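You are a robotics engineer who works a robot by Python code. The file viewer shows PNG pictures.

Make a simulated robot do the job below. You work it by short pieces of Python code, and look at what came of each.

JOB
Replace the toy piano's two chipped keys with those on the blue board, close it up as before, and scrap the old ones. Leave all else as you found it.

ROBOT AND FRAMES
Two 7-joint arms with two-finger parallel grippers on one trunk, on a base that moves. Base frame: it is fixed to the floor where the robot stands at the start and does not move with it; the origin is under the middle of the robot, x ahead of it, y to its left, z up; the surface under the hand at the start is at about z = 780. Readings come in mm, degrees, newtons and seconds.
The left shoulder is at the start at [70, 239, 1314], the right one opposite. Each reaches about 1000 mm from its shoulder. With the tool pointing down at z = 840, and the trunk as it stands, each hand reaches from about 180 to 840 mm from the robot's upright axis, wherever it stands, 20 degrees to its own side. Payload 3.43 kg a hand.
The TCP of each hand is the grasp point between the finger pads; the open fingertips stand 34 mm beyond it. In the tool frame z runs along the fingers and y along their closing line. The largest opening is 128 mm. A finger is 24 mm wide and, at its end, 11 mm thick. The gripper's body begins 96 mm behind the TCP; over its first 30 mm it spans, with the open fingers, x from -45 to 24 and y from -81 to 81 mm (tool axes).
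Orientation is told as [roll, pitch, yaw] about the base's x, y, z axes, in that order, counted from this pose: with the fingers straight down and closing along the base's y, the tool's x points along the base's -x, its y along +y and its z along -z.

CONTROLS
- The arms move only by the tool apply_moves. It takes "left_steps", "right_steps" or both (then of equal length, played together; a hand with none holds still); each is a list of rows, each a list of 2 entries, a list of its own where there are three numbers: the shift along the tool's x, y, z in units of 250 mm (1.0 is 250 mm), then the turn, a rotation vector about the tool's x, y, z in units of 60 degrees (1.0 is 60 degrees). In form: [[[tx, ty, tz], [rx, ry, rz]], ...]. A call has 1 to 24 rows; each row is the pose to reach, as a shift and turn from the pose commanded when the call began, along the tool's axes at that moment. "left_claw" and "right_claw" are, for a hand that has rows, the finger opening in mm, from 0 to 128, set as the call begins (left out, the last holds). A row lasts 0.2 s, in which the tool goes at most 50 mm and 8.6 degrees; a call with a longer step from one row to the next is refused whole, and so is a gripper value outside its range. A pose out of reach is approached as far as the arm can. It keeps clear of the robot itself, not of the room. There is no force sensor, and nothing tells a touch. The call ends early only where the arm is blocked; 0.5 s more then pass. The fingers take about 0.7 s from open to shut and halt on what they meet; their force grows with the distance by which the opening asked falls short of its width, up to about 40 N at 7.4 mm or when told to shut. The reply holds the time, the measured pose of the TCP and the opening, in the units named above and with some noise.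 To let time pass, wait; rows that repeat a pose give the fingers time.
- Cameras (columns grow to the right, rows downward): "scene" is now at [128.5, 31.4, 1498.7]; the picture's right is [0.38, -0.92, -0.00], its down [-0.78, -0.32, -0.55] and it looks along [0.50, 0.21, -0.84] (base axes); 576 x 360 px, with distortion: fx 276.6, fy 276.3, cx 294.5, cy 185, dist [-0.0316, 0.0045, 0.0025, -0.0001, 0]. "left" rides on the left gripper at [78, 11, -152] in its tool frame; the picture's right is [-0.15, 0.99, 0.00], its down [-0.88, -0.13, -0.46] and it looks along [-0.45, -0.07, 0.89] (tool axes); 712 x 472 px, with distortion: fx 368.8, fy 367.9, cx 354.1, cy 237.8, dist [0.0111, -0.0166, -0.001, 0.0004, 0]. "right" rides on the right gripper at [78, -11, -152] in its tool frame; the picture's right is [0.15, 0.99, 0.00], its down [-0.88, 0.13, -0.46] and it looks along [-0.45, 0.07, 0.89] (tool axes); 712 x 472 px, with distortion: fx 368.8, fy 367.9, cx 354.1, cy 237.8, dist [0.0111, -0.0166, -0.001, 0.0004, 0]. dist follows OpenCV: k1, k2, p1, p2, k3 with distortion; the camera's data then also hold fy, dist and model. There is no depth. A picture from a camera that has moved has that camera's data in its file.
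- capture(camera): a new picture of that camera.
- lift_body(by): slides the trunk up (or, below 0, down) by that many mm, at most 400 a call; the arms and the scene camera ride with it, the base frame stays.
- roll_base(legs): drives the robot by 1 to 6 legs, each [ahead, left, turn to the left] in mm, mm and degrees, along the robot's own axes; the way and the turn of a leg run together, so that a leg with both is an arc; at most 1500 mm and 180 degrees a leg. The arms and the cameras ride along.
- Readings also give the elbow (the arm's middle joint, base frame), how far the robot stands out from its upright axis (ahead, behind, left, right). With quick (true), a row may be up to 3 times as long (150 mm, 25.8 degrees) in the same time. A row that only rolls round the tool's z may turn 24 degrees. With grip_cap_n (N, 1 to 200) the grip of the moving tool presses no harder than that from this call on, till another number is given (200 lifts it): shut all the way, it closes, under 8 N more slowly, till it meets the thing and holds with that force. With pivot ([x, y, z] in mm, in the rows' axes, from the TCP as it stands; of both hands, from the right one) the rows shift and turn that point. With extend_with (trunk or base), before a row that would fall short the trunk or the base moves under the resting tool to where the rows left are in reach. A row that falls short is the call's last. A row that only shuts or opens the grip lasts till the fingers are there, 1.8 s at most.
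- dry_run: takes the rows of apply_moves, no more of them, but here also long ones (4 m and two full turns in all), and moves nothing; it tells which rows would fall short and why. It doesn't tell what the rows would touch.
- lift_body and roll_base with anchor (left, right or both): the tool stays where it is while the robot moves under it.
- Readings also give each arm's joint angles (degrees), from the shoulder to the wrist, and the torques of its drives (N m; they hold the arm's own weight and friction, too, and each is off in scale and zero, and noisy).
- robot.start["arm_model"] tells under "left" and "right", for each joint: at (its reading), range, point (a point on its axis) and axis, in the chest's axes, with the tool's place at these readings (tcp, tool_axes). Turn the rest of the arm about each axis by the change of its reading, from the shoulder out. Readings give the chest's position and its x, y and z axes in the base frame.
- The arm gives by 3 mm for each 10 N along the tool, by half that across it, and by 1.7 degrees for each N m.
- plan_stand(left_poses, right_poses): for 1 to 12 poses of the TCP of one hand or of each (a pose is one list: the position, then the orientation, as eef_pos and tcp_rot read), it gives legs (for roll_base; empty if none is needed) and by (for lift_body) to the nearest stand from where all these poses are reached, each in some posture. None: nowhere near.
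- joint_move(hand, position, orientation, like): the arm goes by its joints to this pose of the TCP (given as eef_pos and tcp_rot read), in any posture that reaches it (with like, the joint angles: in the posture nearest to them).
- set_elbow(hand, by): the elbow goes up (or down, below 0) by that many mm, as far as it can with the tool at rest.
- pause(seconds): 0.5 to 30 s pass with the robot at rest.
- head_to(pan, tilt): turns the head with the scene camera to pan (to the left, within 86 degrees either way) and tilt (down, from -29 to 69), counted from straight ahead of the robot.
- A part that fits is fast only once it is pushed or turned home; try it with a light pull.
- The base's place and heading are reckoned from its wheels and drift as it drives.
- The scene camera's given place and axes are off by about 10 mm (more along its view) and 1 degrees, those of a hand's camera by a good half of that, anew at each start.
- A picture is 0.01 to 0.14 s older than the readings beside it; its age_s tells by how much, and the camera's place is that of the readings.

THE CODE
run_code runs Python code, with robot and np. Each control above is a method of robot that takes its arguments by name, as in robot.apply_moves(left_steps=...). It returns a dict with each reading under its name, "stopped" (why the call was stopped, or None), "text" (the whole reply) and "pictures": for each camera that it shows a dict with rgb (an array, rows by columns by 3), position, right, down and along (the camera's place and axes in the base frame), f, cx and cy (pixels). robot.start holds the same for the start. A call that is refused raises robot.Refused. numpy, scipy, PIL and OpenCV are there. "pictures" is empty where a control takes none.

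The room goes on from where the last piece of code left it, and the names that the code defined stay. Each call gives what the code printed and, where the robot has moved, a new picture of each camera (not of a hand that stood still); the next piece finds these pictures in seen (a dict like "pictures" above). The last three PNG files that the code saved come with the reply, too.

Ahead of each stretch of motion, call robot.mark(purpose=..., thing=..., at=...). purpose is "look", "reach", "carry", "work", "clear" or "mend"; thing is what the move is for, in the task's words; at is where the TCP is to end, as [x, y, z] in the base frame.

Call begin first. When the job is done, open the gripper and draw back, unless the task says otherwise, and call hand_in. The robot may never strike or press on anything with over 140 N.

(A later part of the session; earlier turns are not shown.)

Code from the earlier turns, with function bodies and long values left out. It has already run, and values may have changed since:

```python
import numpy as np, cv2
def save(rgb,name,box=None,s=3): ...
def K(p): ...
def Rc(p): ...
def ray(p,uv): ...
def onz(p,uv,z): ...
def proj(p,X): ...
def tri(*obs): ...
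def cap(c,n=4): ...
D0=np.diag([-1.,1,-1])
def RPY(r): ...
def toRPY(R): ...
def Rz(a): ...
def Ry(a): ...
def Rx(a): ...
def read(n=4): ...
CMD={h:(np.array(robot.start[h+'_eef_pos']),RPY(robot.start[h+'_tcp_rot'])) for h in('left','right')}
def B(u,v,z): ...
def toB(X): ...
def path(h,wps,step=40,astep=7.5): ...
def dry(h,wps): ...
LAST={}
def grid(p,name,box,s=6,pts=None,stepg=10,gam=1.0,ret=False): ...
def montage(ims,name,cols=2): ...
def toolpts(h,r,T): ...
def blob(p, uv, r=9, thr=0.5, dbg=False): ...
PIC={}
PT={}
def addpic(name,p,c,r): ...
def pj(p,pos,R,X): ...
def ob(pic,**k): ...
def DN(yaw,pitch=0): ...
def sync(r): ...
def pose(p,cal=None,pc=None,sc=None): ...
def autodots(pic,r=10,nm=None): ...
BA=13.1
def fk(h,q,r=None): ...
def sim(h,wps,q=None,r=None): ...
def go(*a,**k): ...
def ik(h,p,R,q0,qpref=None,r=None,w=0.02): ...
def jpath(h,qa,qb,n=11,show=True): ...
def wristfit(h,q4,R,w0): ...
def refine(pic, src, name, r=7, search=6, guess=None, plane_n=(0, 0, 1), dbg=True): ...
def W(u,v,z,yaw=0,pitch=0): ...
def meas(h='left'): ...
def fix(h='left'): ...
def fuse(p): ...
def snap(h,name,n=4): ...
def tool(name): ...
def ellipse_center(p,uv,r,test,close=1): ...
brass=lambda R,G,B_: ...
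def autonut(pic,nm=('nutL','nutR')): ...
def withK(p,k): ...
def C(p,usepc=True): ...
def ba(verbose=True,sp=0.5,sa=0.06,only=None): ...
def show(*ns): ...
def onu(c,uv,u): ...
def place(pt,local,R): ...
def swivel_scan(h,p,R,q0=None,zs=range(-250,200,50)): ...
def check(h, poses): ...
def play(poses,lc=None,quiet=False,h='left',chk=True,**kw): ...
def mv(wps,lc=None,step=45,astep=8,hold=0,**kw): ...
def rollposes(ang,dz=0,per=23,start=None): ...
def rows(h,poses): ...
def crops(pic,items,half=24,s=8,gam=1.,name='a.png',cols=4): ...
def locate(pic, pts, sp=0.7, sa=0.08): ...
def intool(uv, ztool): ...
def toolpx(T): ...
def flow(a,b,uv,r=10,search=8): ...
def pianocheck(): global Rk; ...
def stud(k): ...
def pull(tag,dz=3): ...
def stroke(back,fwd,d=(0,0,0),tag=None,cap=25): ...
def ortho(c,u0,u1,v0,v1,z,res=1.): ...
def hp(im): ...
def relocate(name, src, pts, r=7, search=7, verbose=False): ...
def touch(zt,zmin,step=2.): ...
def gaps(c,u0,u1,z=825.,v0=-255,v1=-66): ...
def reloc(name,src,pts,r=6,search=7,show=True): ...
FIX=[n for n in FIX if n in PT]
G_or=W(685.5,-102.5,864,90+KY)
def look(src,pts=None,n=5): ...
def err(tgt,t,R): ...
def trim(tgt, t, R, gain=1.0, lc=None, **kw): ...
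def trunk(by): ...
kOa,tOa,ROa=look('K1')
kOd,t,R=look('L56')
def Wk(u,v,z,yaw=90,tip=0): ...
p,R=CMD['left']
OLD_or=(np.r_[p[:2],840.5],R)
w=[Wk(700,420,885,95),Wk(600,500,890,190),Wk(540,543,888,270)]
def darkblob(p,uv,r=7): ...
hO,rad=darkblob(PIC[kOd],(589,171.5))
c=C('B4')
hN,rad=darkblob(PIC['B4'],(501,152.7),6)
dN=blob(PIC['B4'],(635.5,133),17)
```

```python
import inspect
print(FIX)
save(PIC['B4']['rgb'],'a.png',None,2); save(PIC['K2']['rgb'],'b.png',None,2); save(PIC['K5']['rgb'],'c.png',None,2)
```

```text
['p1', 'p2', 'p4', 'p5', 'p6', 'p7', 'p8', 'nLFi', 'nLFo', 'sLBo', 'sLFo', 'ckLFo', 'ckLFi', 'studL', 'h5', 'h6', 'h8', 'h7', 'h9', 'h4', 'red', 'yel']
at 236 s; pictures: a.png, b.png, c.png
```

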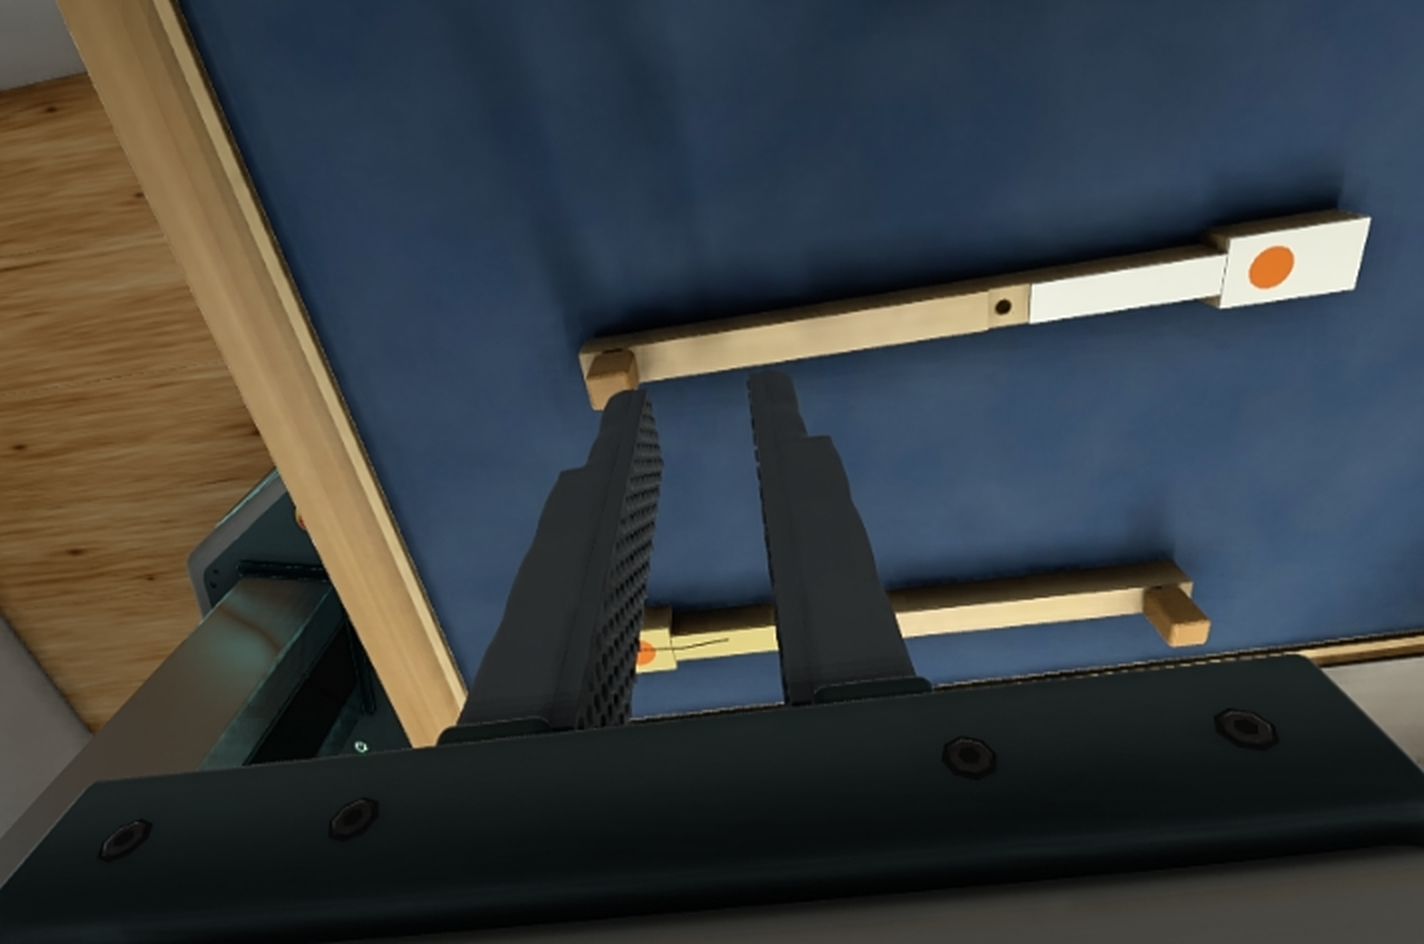

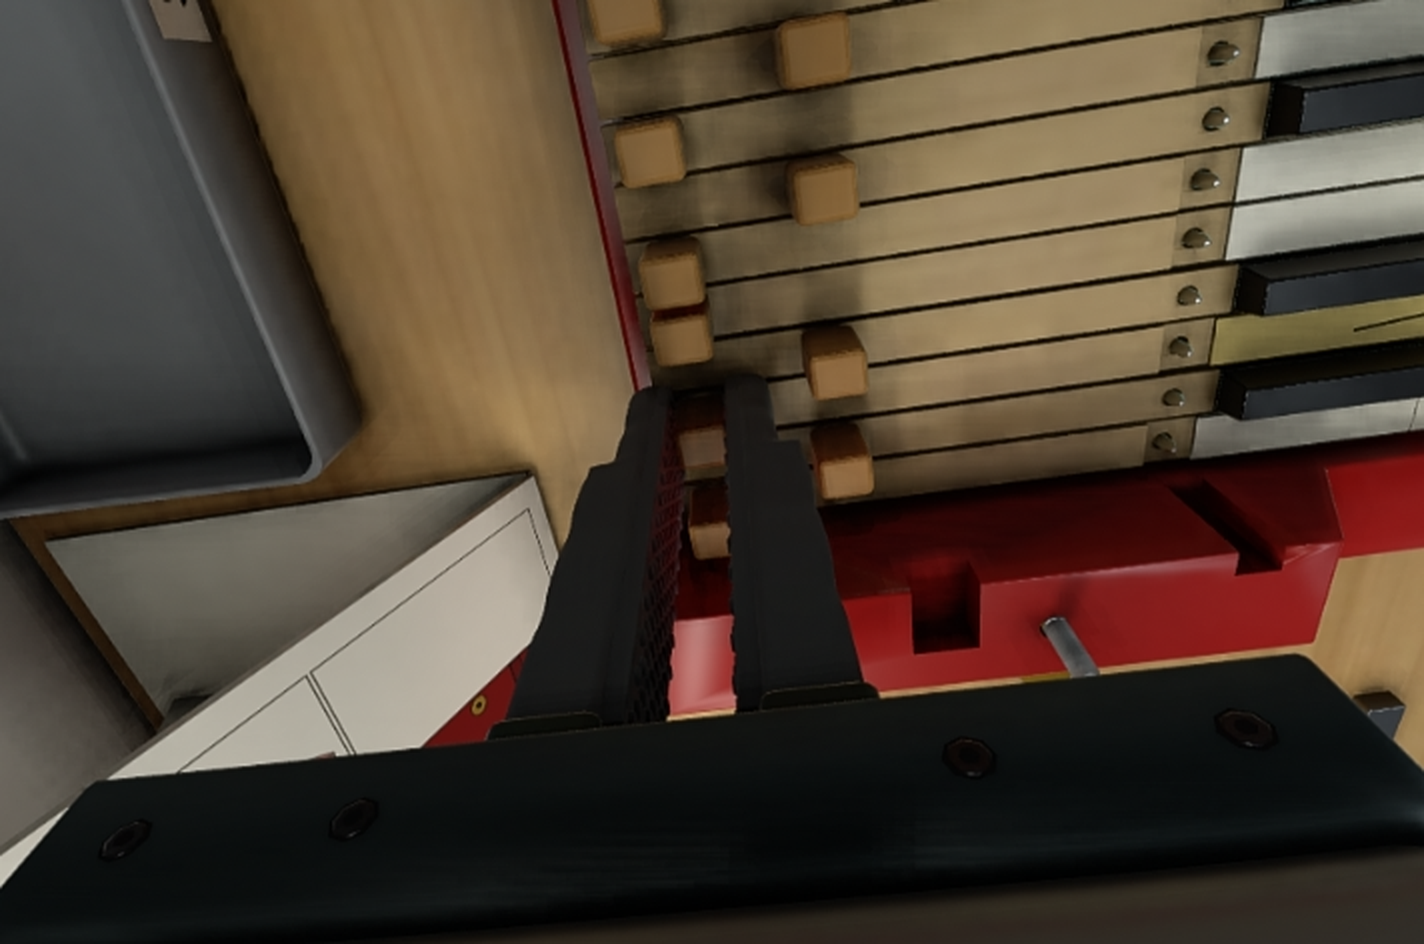

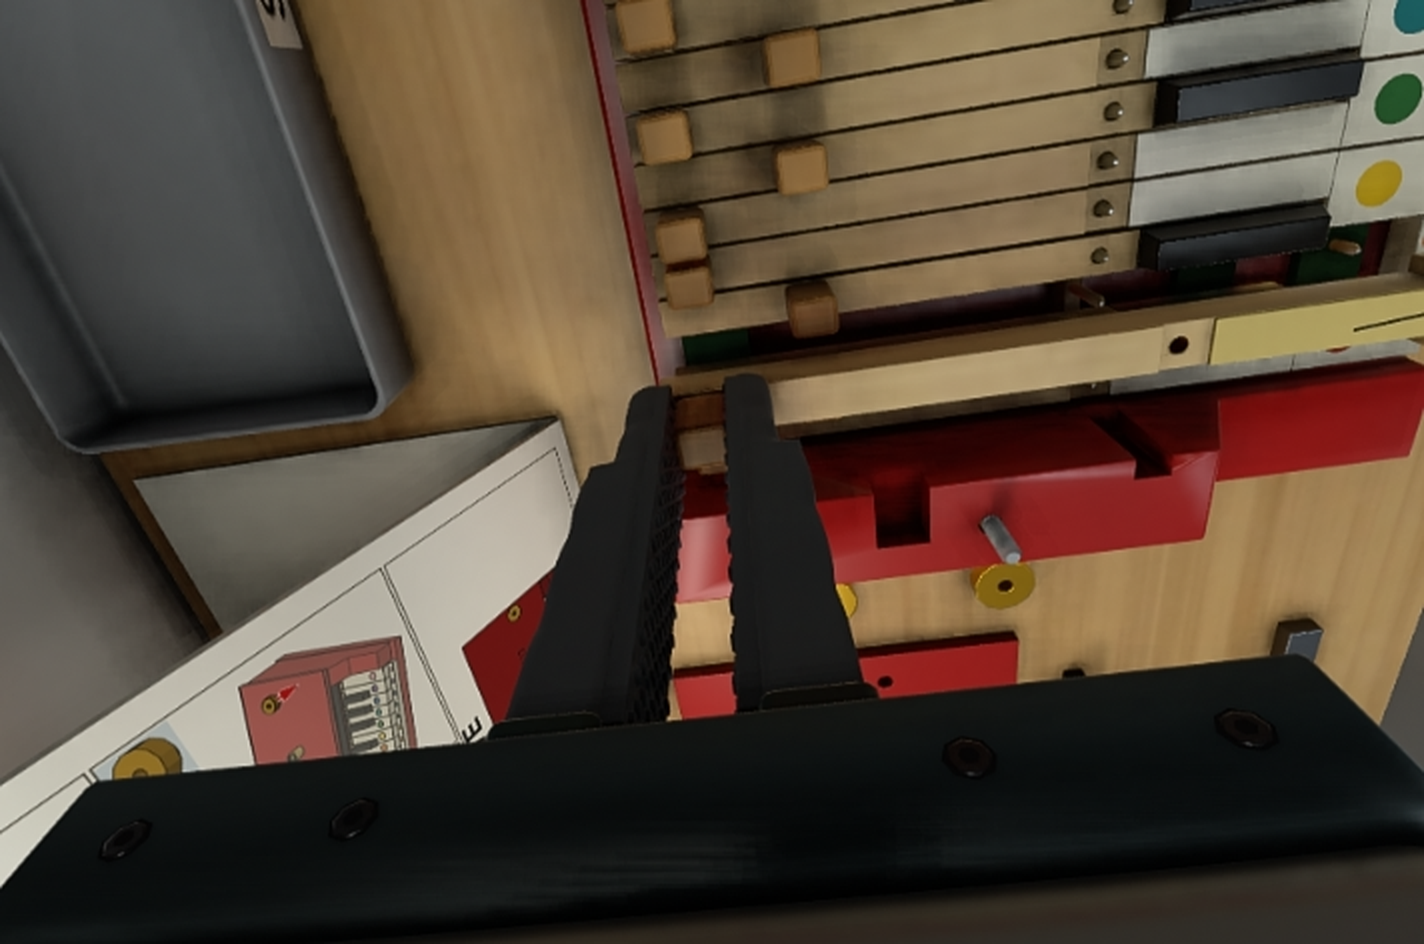

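```python
G_new=Wk(509,545.2,841,270.7)
robot.mark(purpose="reach",thing="new orange key",at=[float(x) for x in G_new[0]])
mv([Wk(511,545.2,872,270.7),Wk(509,545.2,860,270.7),G_new],step=25,hold=1)
snap('left','B5',5)
t,R=meas()
c=C('B5')
print('hole',darkblob(PIC['B5'],hO,12),'ref',hO)
save(PIC['B5']['rgb'],'a.png',None,2)
im=[grid(PIC[k],None,(315,165,385,250),8,None,10,0.7,True) for k in('K2','B5')]+[grid(PIC[k],None,(555,130,625,215),8,[hO],10,1,True) for k in('K5','B5')]
montage(im,'b.png',2)
```

```text
t 237.3 B [508.4 545.7 842. ] rpy [-0.2, -0.5, -76.3] err [-0.6  0.5  1. ] [-0.5  0.1 -0.1] gap 26.0 q [62.9, 86.6, -110.6, 98.0, -100.4, 43.1, 119.7] elb [ 291.  631. 1329.] tq [10.68, 9.53, 8.3, 4.25, 0.2, 0.16, 0.68]
hole (array([590.17458787, 171.12966808]), np.float64(4.957671267705277)) ref [588.87071305 172.21812468]
at 237 s; pictures: scene, left, a.png, b.png
```

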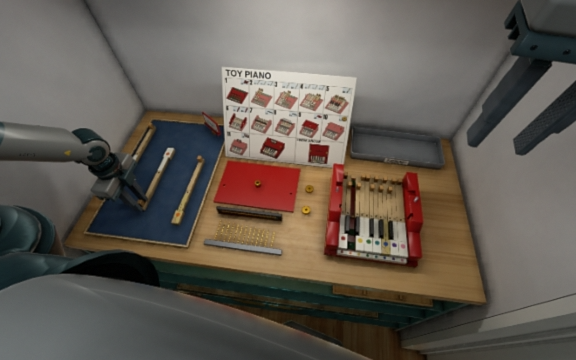

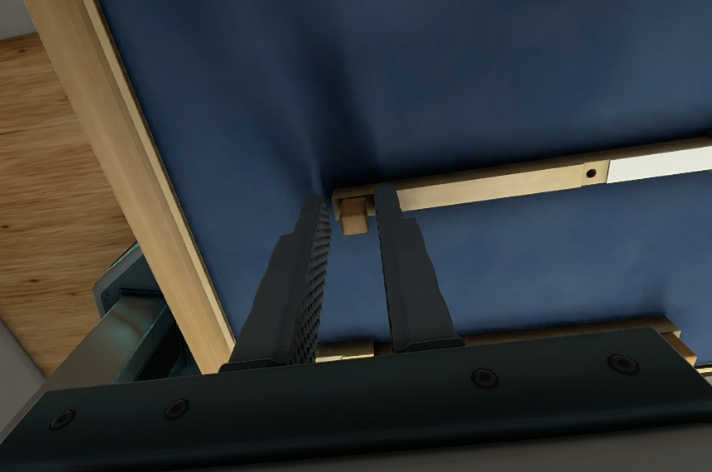

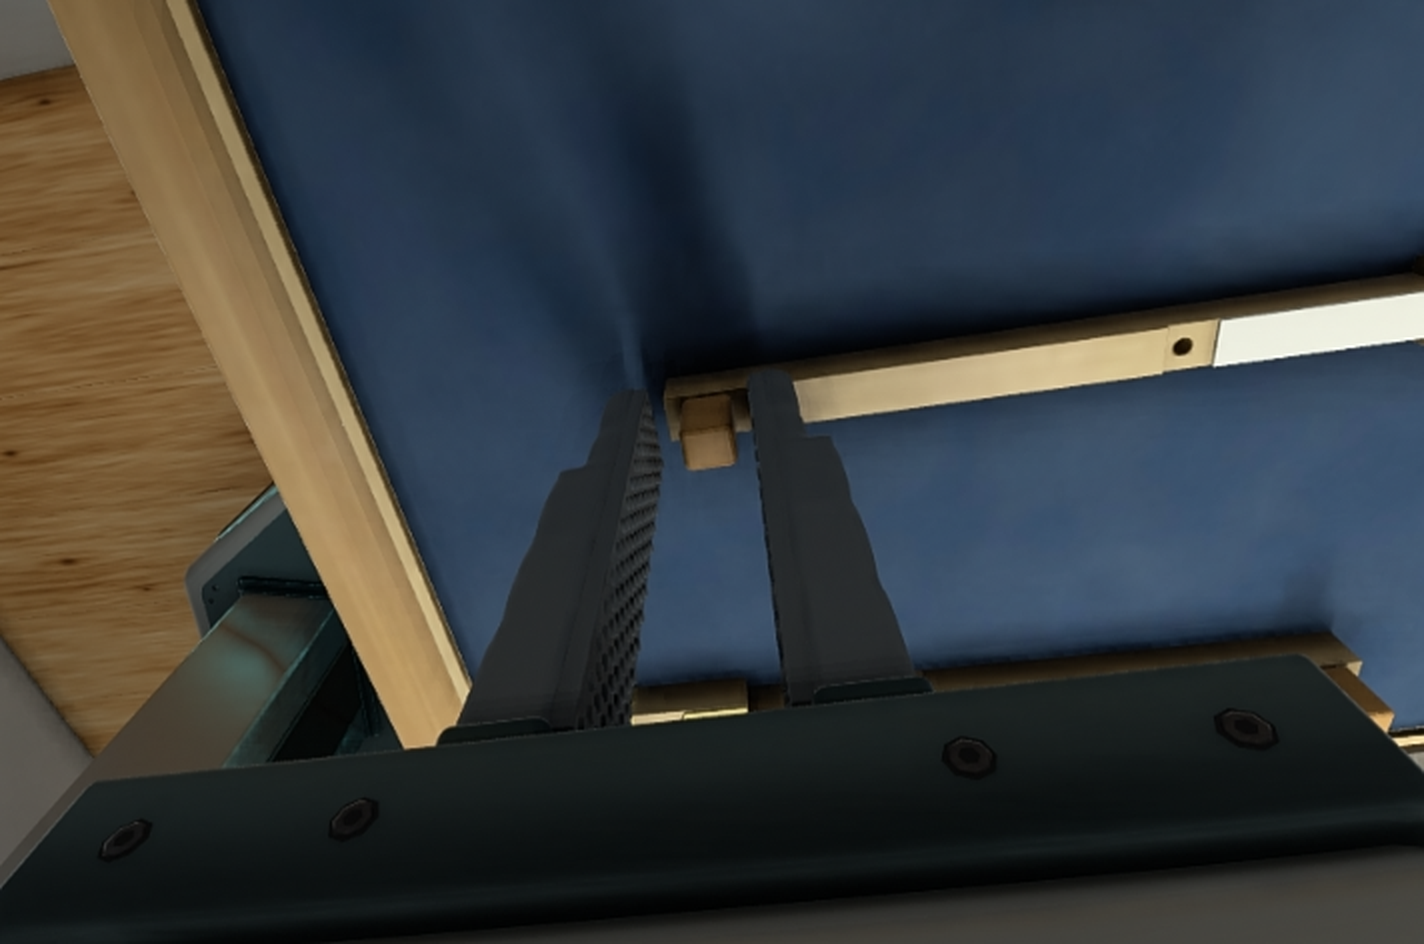

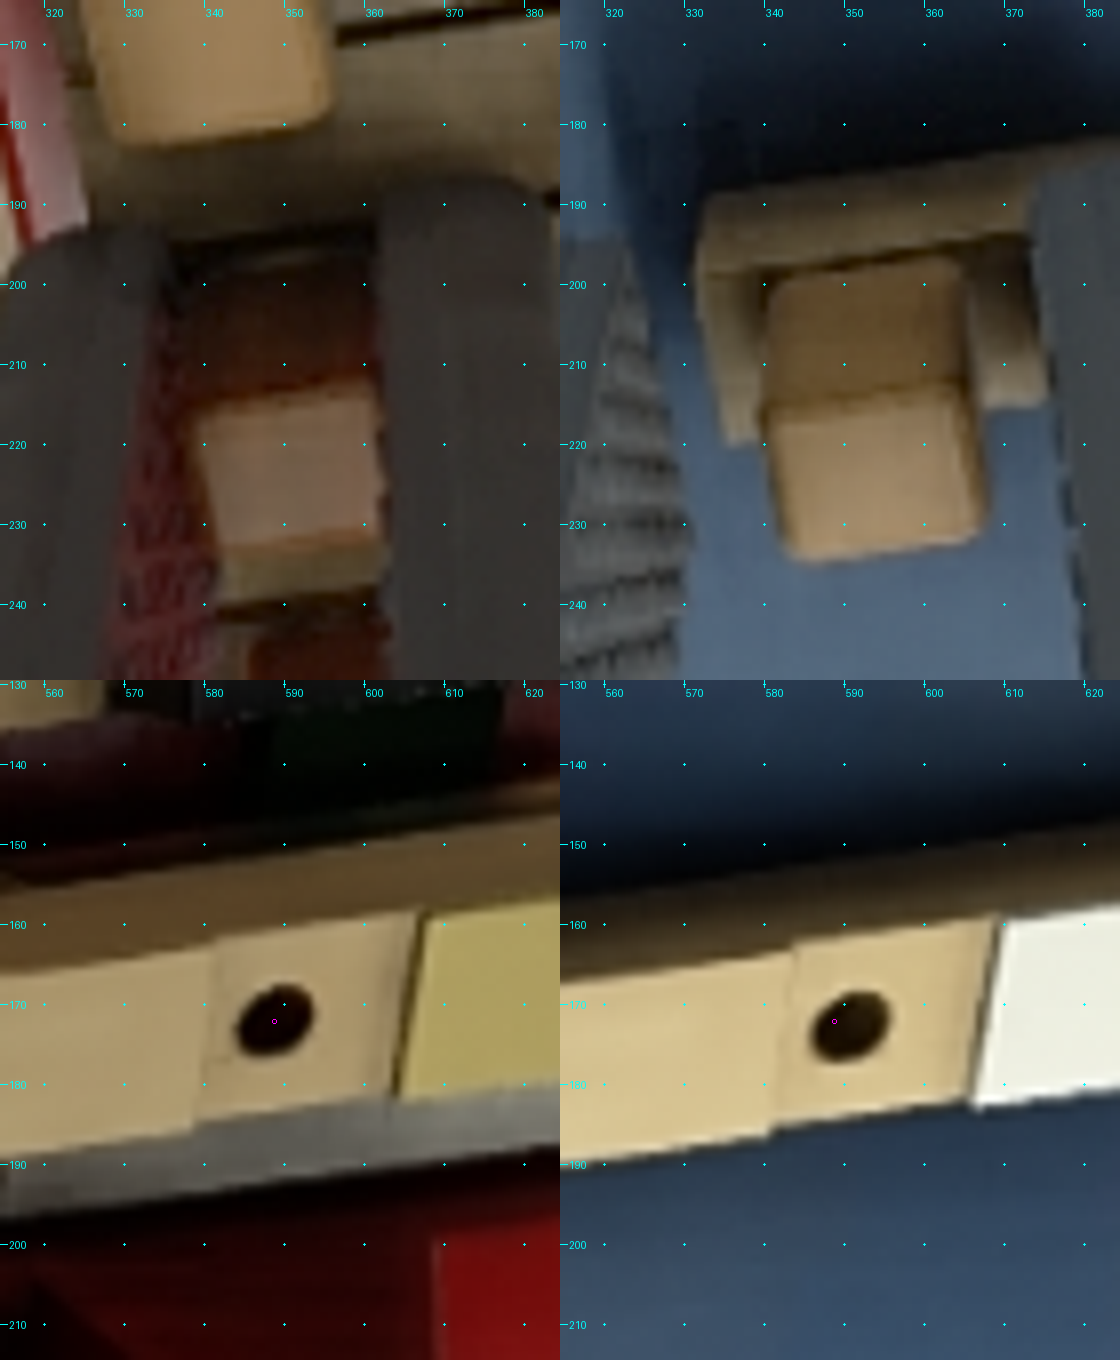

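```python
play([CMD['left']],lc=0,grip_cap_n=32)
snap('left','B6',5)
robot.mark(purpose="carry",thing="new orange key",at=[float(x) for x in G_or[0]])
mv([Wk(509,545.2,885,270.7)],step=22)
snap('left','B7',5)
dk=lambda R,G,B_:(R<0.55*np.percentile(R,70))
for k in('K5','B5','B6','B7'): print(k,ellipse_center(PIC[k],hO+[1,0],8,dk))
im=[grid(PIC[k],None,(315,165,385,250),8,None,10,0.7,True) for k in('B6','B7')]+[grid(PIC[k],None,(555,130,625,215),8,[hO],10,1,True) for k in('B6','B7')]
montage(im,'b.png',2)
wp=[Wk(525,440,935,238),Wk(585,210,965,170),Wk(660,0,965,112),Wk(685.5,-102.5,960,89.83),Wk(685.5,-102.5,914,89.83)]
sim('left',wp)
```

```text
t 238.4 B [506.9 545.4 840. ] rpy [-0.3, -0.5, -76.3] err [-2.1  0.2 -1. ] [-0.6  0.2 -0.1] gap 12.6 q [62.8, 86.5, -110.6, 97.8, -100.1, 43.1, 119.5] elb [ 291.  631. 1329.] tq [9.99, 9.14, 8.37, 3.86, 0.07, -0.02, 0.73]
t 239.3 B [507.7 546.6 884.2] rpy [-0.4, -0.4, -76.2] err [-1.3  1.4 -0.8] [-0.5  0.3 -0. ] gap 12.6 q [65.3, 90.7, -106.8, 102.0, -99.4, 49.5, 118.2] elb [ 269.  637. 1347.] tq [9.62, 8.62, 9.36, 3.8, 0.32, -0.04, 0.69]
K5 (array([588.8891299 , 172.25287143]), np.float64(4.479226497233876))
B5 (array([590.78910388, 172.96542371]), np.float64(4.405332663178569))
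B6 (array([588.60834194, 174.36923209]), np.float64(4.38836508441576))
B7 (array([588.57324384, 174.34971293]), np.float64(4.431223431961267))
left elbow v extreme 637.0 worst swivel 641.0 miss 0.0 dist 661.0 q end [  77.   13. -102.   71.  -98.   72.  -16.]
at 239 s; pictures: scene, left, b.png
```

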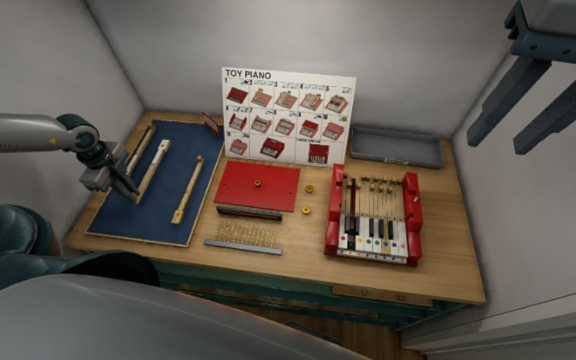

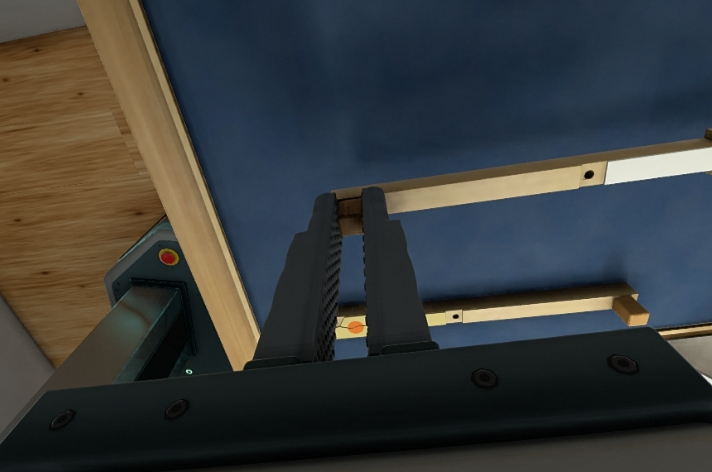

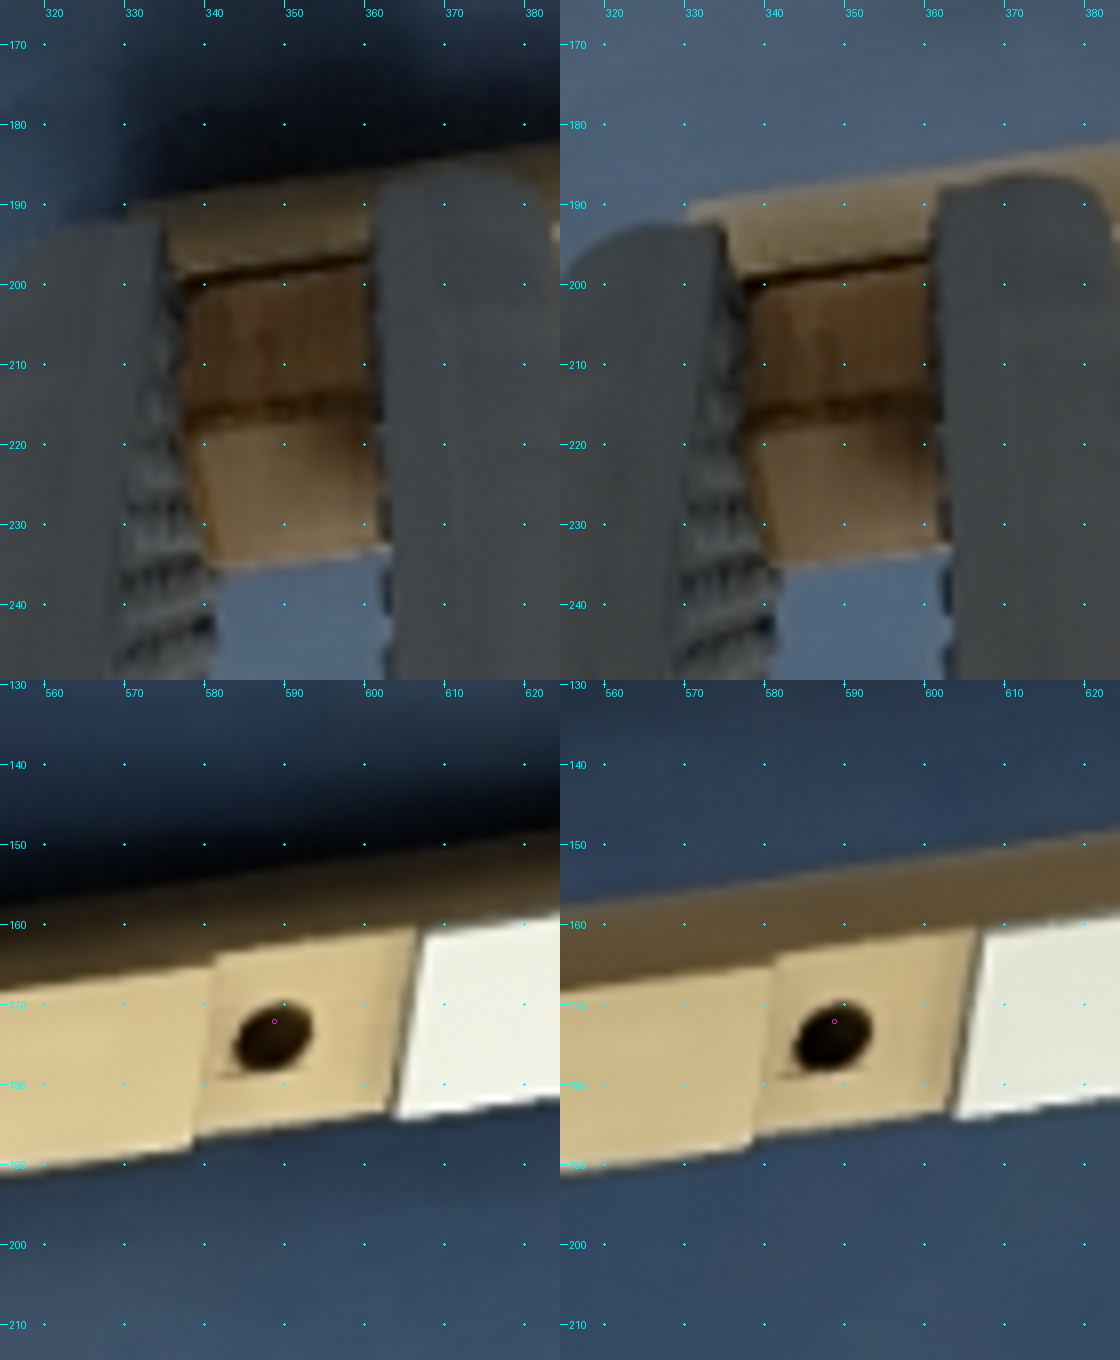

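```python
def intool_y(uv,y):
    c=C('L15'); t,R=tool('L15'); o,d=ray(c,uv); o=R.T@(o-t); d=R.T@d; return o+d*(y-o[1])/d[1]
t2,R2=tool('K2'); holeO=intool(np.array([588.89,172.25]),38.5); print('old',holeO, toB(t2+R2@holeO))
hN=np.array([588.58,174.35]); holeN=intool_y(hN,holeO[1]); print('new',holeN)
for uv in([350,232],[350,215],[350,198],[420,195],[500,186],[605,170],[680,160]): print(uv,flow('K5','B7',np.array(uv,float),6,5))
mv(wp,step=45,astep=8,hold=1)
name,t,R=look(['K5','K4','K2','L56']); kNa=name
print(err((G_or[0]+[0,0,50],G_or[1]),t,R))
save(PIC[name]['rgb'],'a.png',None,2)
```

```text
old [  0.70092933 127.46740029  38.5       ] [ 557.83604589 -102.83998797  825.48510088]
new [ -0.46938155 127.46740029  38.49728621]
[350, 232] (array([-5.   , -3.875]), -0.1)
[350, 215] (array([-4.75,  3.25]), 0.92)
[350, 198] (array([-0.5  ,  1.625]), 0.93)
[420, 195] (array([3.625, 0.5  ]), 0.61)
[500, 186] (array([-0.375,  1.5  ]), 0.37)
[605, 170] (array([-1.,  5.]), 0.77)
[680, 160] (array([ 5.  , -2.75]), -0.04)
t 247.4 B [ 685.8 -101.3  916.9] rpy [0.0, 0.2, 103.1] err [0.3 1.2 2.9] [-0.2 -0.   0.2] gap 12.6 q [77.0, 13.7, -102.2, 73.4, -98.4, 71.7, -14.6] elb [ 571.  199. 1264.] tq [31.13, -2.83, 10.74, 4.02, 0.36, 0.19, 0.63]
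K6 19 pts rms 0.19 bad [] pc [ 0.   -0.06  0.03  0.47  0.27 -0.27] tool [ 686.16 -101.64  916.67] [7.000e-02 2.000e-01 8.998e+01]
(array([0.66491404, 0.85741705, 2.67446987]), array([-0.19981127,  0.06676895,  0.1522727 ]))
at 247 s; pictures: scene, left, a.png
```

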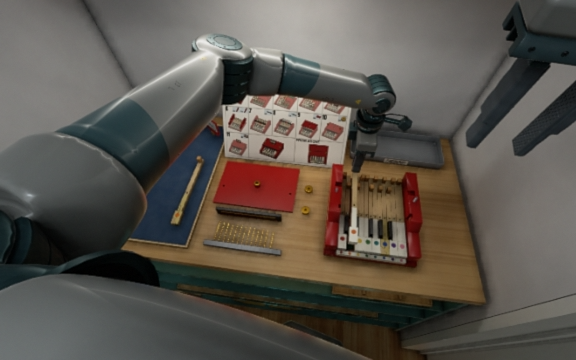

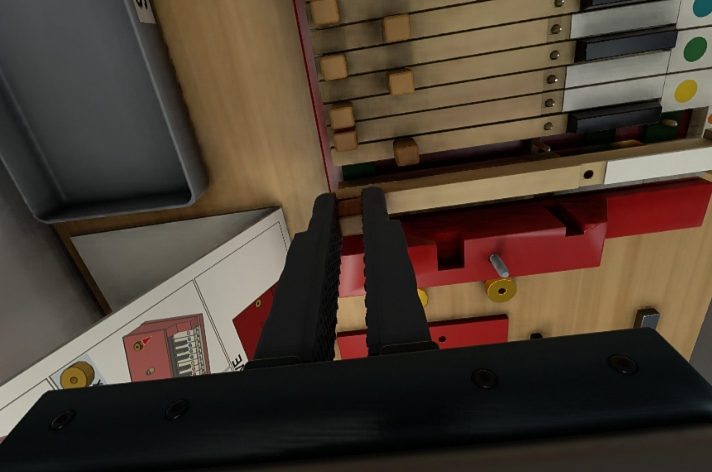

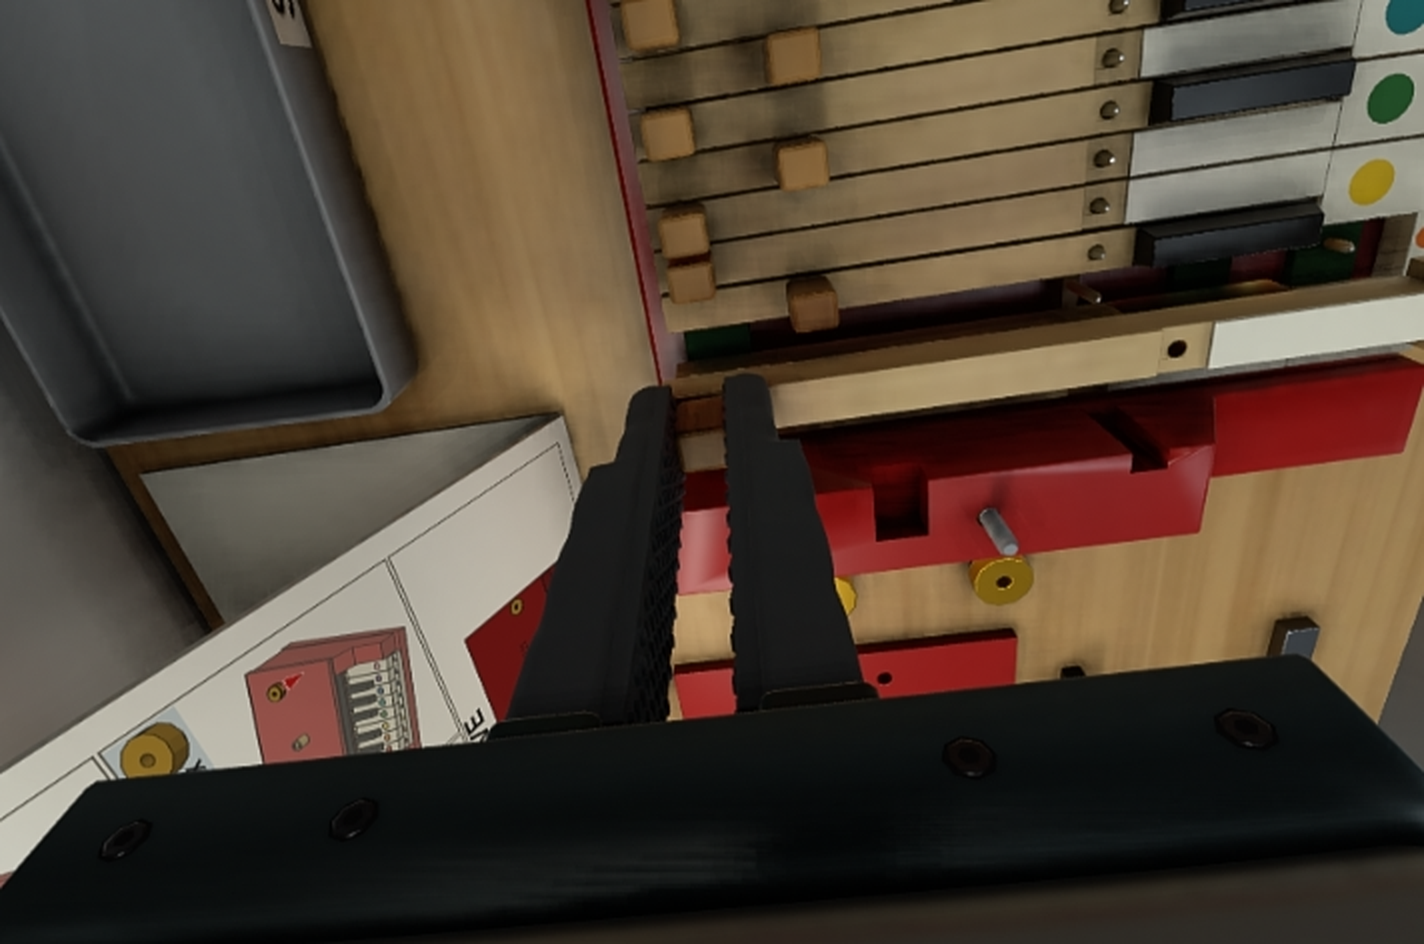

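```python
print(ellipse_center(PIC[kNa],hN,8,dk))
for k in('K2','K3','K4','K5'):
    tt,RR=tool(k); print(k,toB(tt+RR@holeO).round(2),toB(tt).round(2),toRPY(Rz(-BA)@RR).round(2))
T_or=(t2+R2@(holeO-holeN),R2)
tg=(T_or[0]+[0,0,46],T_or[1])
print(err(tg,t,R))
trim(tg,t,R)
name,t,R=look(['K5','K4','K2','L56']); kNb=name
print(err(tg,t,R), 'hole',toB(t+R@holeN).round(2))
```

```text
(array([588.01227755, 174.06386893]), np.float64(4.4019443796393265))
K2 [ 557.84 -102.84  825.49] [ 685.34 -102.47  863.85] [ 6.000e-02 -6.000e-02  8.987e+01]
K3 [ 558.19 -102.57  833.52] [ 685.71 -102.19  871.86] [ 7.000e-02 -5.000e-02  8.987e+01]
K4 [ 558.87 -102.55  848.62] [ 686.39 -102.2   886.96] [ 7.000e-02 -7.000e-02  8.986e+01]
K5 [ 558.09 -102.84  874.73] [ 685.64 -102.58  912.97] [ 0.12 -0.13 89.84]
(array([0.82272047, 1.99845616, 6.82610373]), array([-0.26328276,  0.00679268,  0.11235133]))
K7 19 pts rms 0.18 bad ['red'] pc [ 0.   -0.02 -0.    0.84 -0.02  0.77] tool [ 685.96 -103.07  910.72] [3.000e-02 2.000e-01 9.001e+01]
(array([0.61460171, 0.57055353, 0.87262029]), array([-0.26822003, -0.02786152,  0.14110821])) hole [ 558.47 -102.76  872.29]
at 248 s; pictures: scene, left
```

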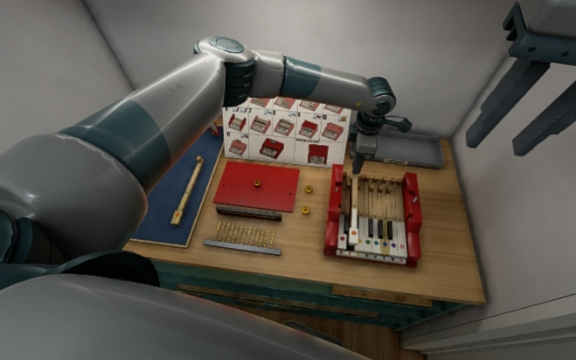

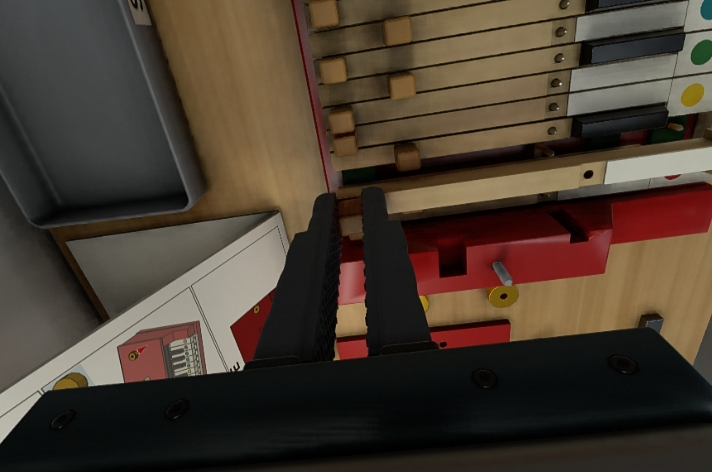

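```python
trunk(-23)
name,t,R=look(['K4','K5','K2','L56']); kNc=name
hp=ellipse_center(PIC[name],hN,8,dk); print(hp)
print(err(T_or,t,R), 'hole',toB(t+R@intool_y(hp[0],holeO[1])).round(2))
montage([grid(PIC[k],None,(520,90,712,230),5,None,20,0.7,True) for k in('K4',name)]+[grid(PIC[k],None,(300,130,492,270),5,None,20,0.7,True) for k in('K4',name)],'a.png',2)
```

```text
trunk -23 t 249.2 stopped None chest dz -23.1 B [ 684.8 -103.5  888.7] tq [30.35, -2.17, 10.48, 4.1, 0.23, -0.1, 0.54] travel [-822.0, 118.0]
K8 18 pts rms 0.17 bad [] pc [ 0.06  0.05 -0.    0.65  0.18 -0.57] tool [ 685.15 -103.27  888.23] [-1.000e-02  2.500e-01  8.999e+01]
(array([587.94479482, 174.07185503]), np.float64(4.440193529060252))
(array([-0.19694599,  0.36643769, 24.3837616 ]), array([-0.31037423, -0.06506147,  0.11967915])) hole [ 557.68 -102.91  849.12]
at 249 s; pictures: scene, right, left, a.png
```

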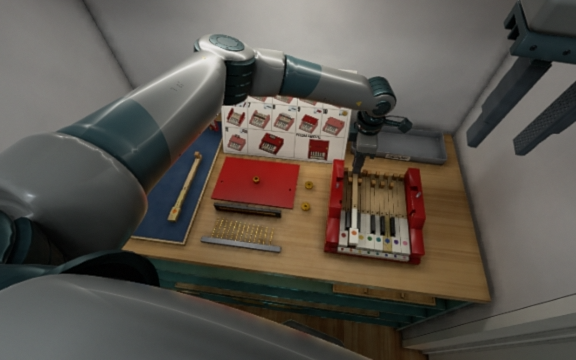

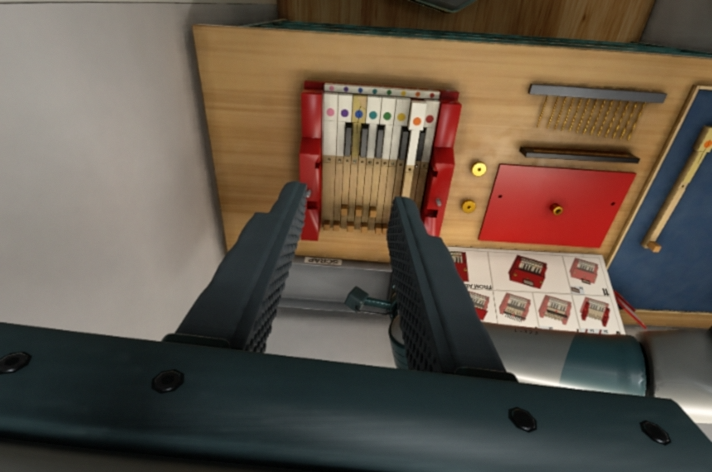

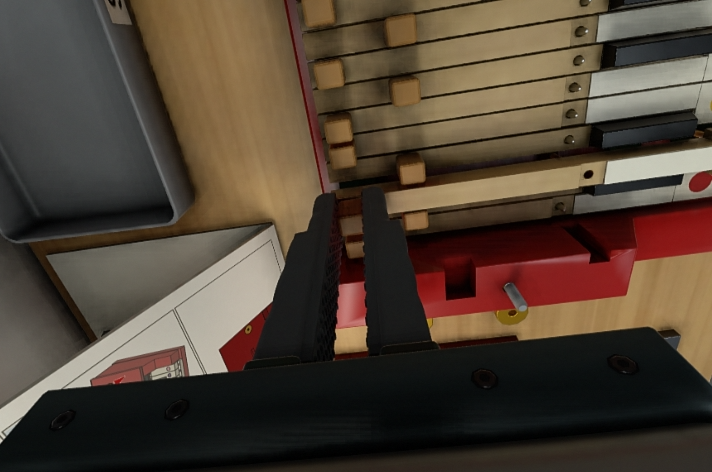

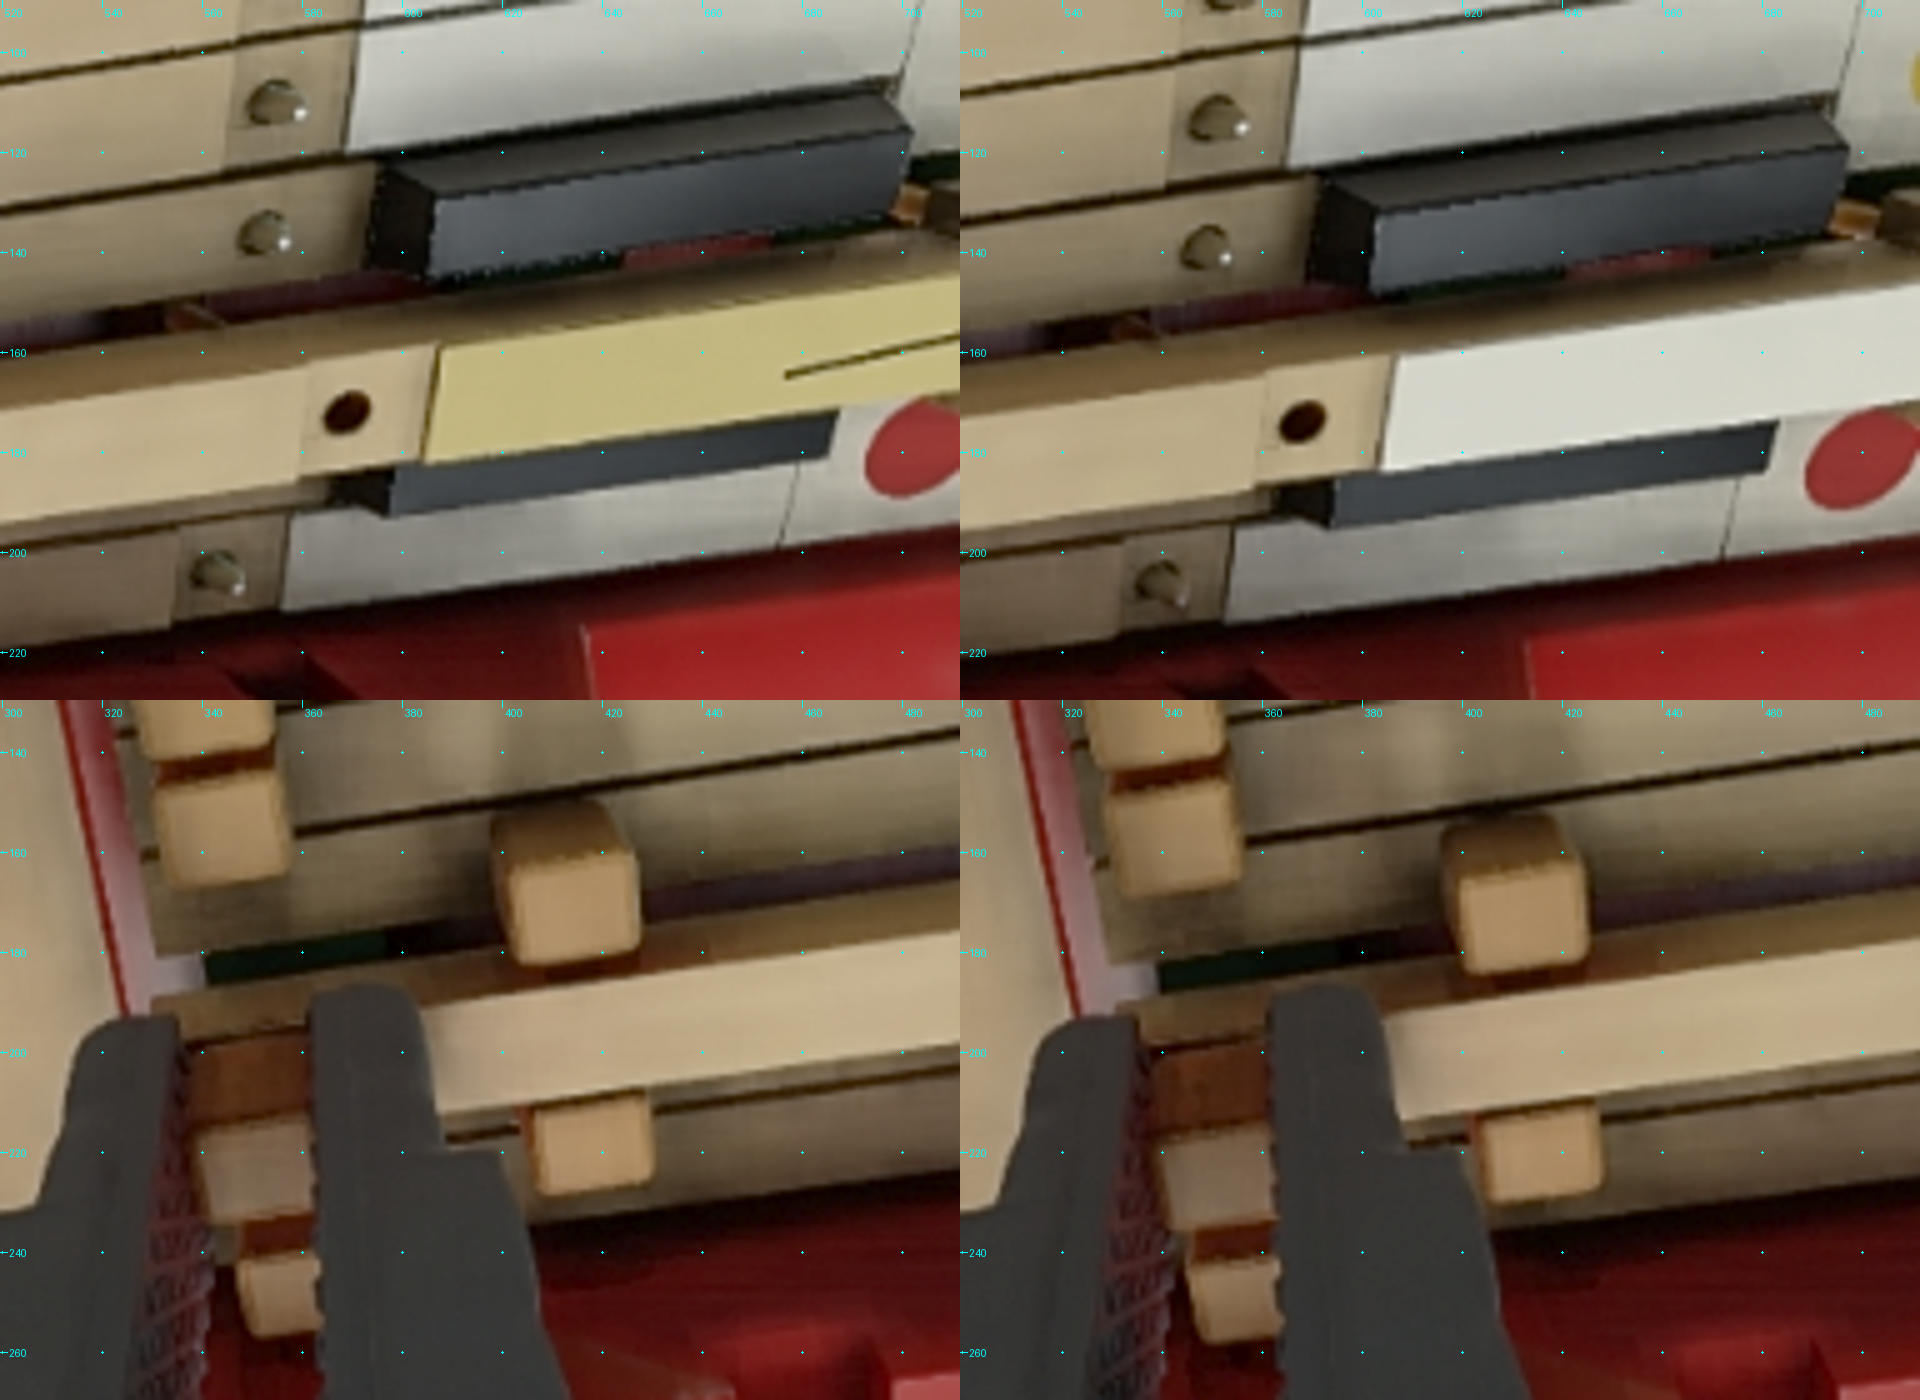

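```python
trunk(-13)
name,t,R=look(['K3','K4','K2','L56']); kNd=name
hp=ellipse_center(PIC[name],hN,8,dk); print(hp)
print(err(T_or,t,R), 'hole',toB(t+R@intool_y(hp[0],holeO[1])).round(2))
montage([grid(PIC[k],None,(520,90,712,230),5,None,20,0.7,True) for k in('K3',name)]+[grid(PIC[k],None,(300,130,492,270),5,None,20,0.7,True) for k in('K3',name)],'a.png',2)
```

```text
trunk -13 t 250.3 stopped None chest dz -14.4 B [ 684.8 -103.4  874.4] tq [30.54, -3.15, 10.24, 4.43, 0.25, -0.05, 0.65] travel [-809.0, 131.0]
K9 17 pts rms 0.19 bad [] pc [0.05 0.02 0.01 1.46 1.22 0.34] tool [ 685.74 -102.96  874.97] [2.000e-02 2.100e-01 9.002e+01]
(array([587.93526413, 174.06507021]), np.float64(4.453614799556362))
(array([ 0.39502451,  0.68430893, 11.12227871]), array([-0.26893958, -0.03699378,  0.15234334])) hole [ 558.25 -102.64  835.92]
at 250 s; pictures: scene, right, left, a.png
```

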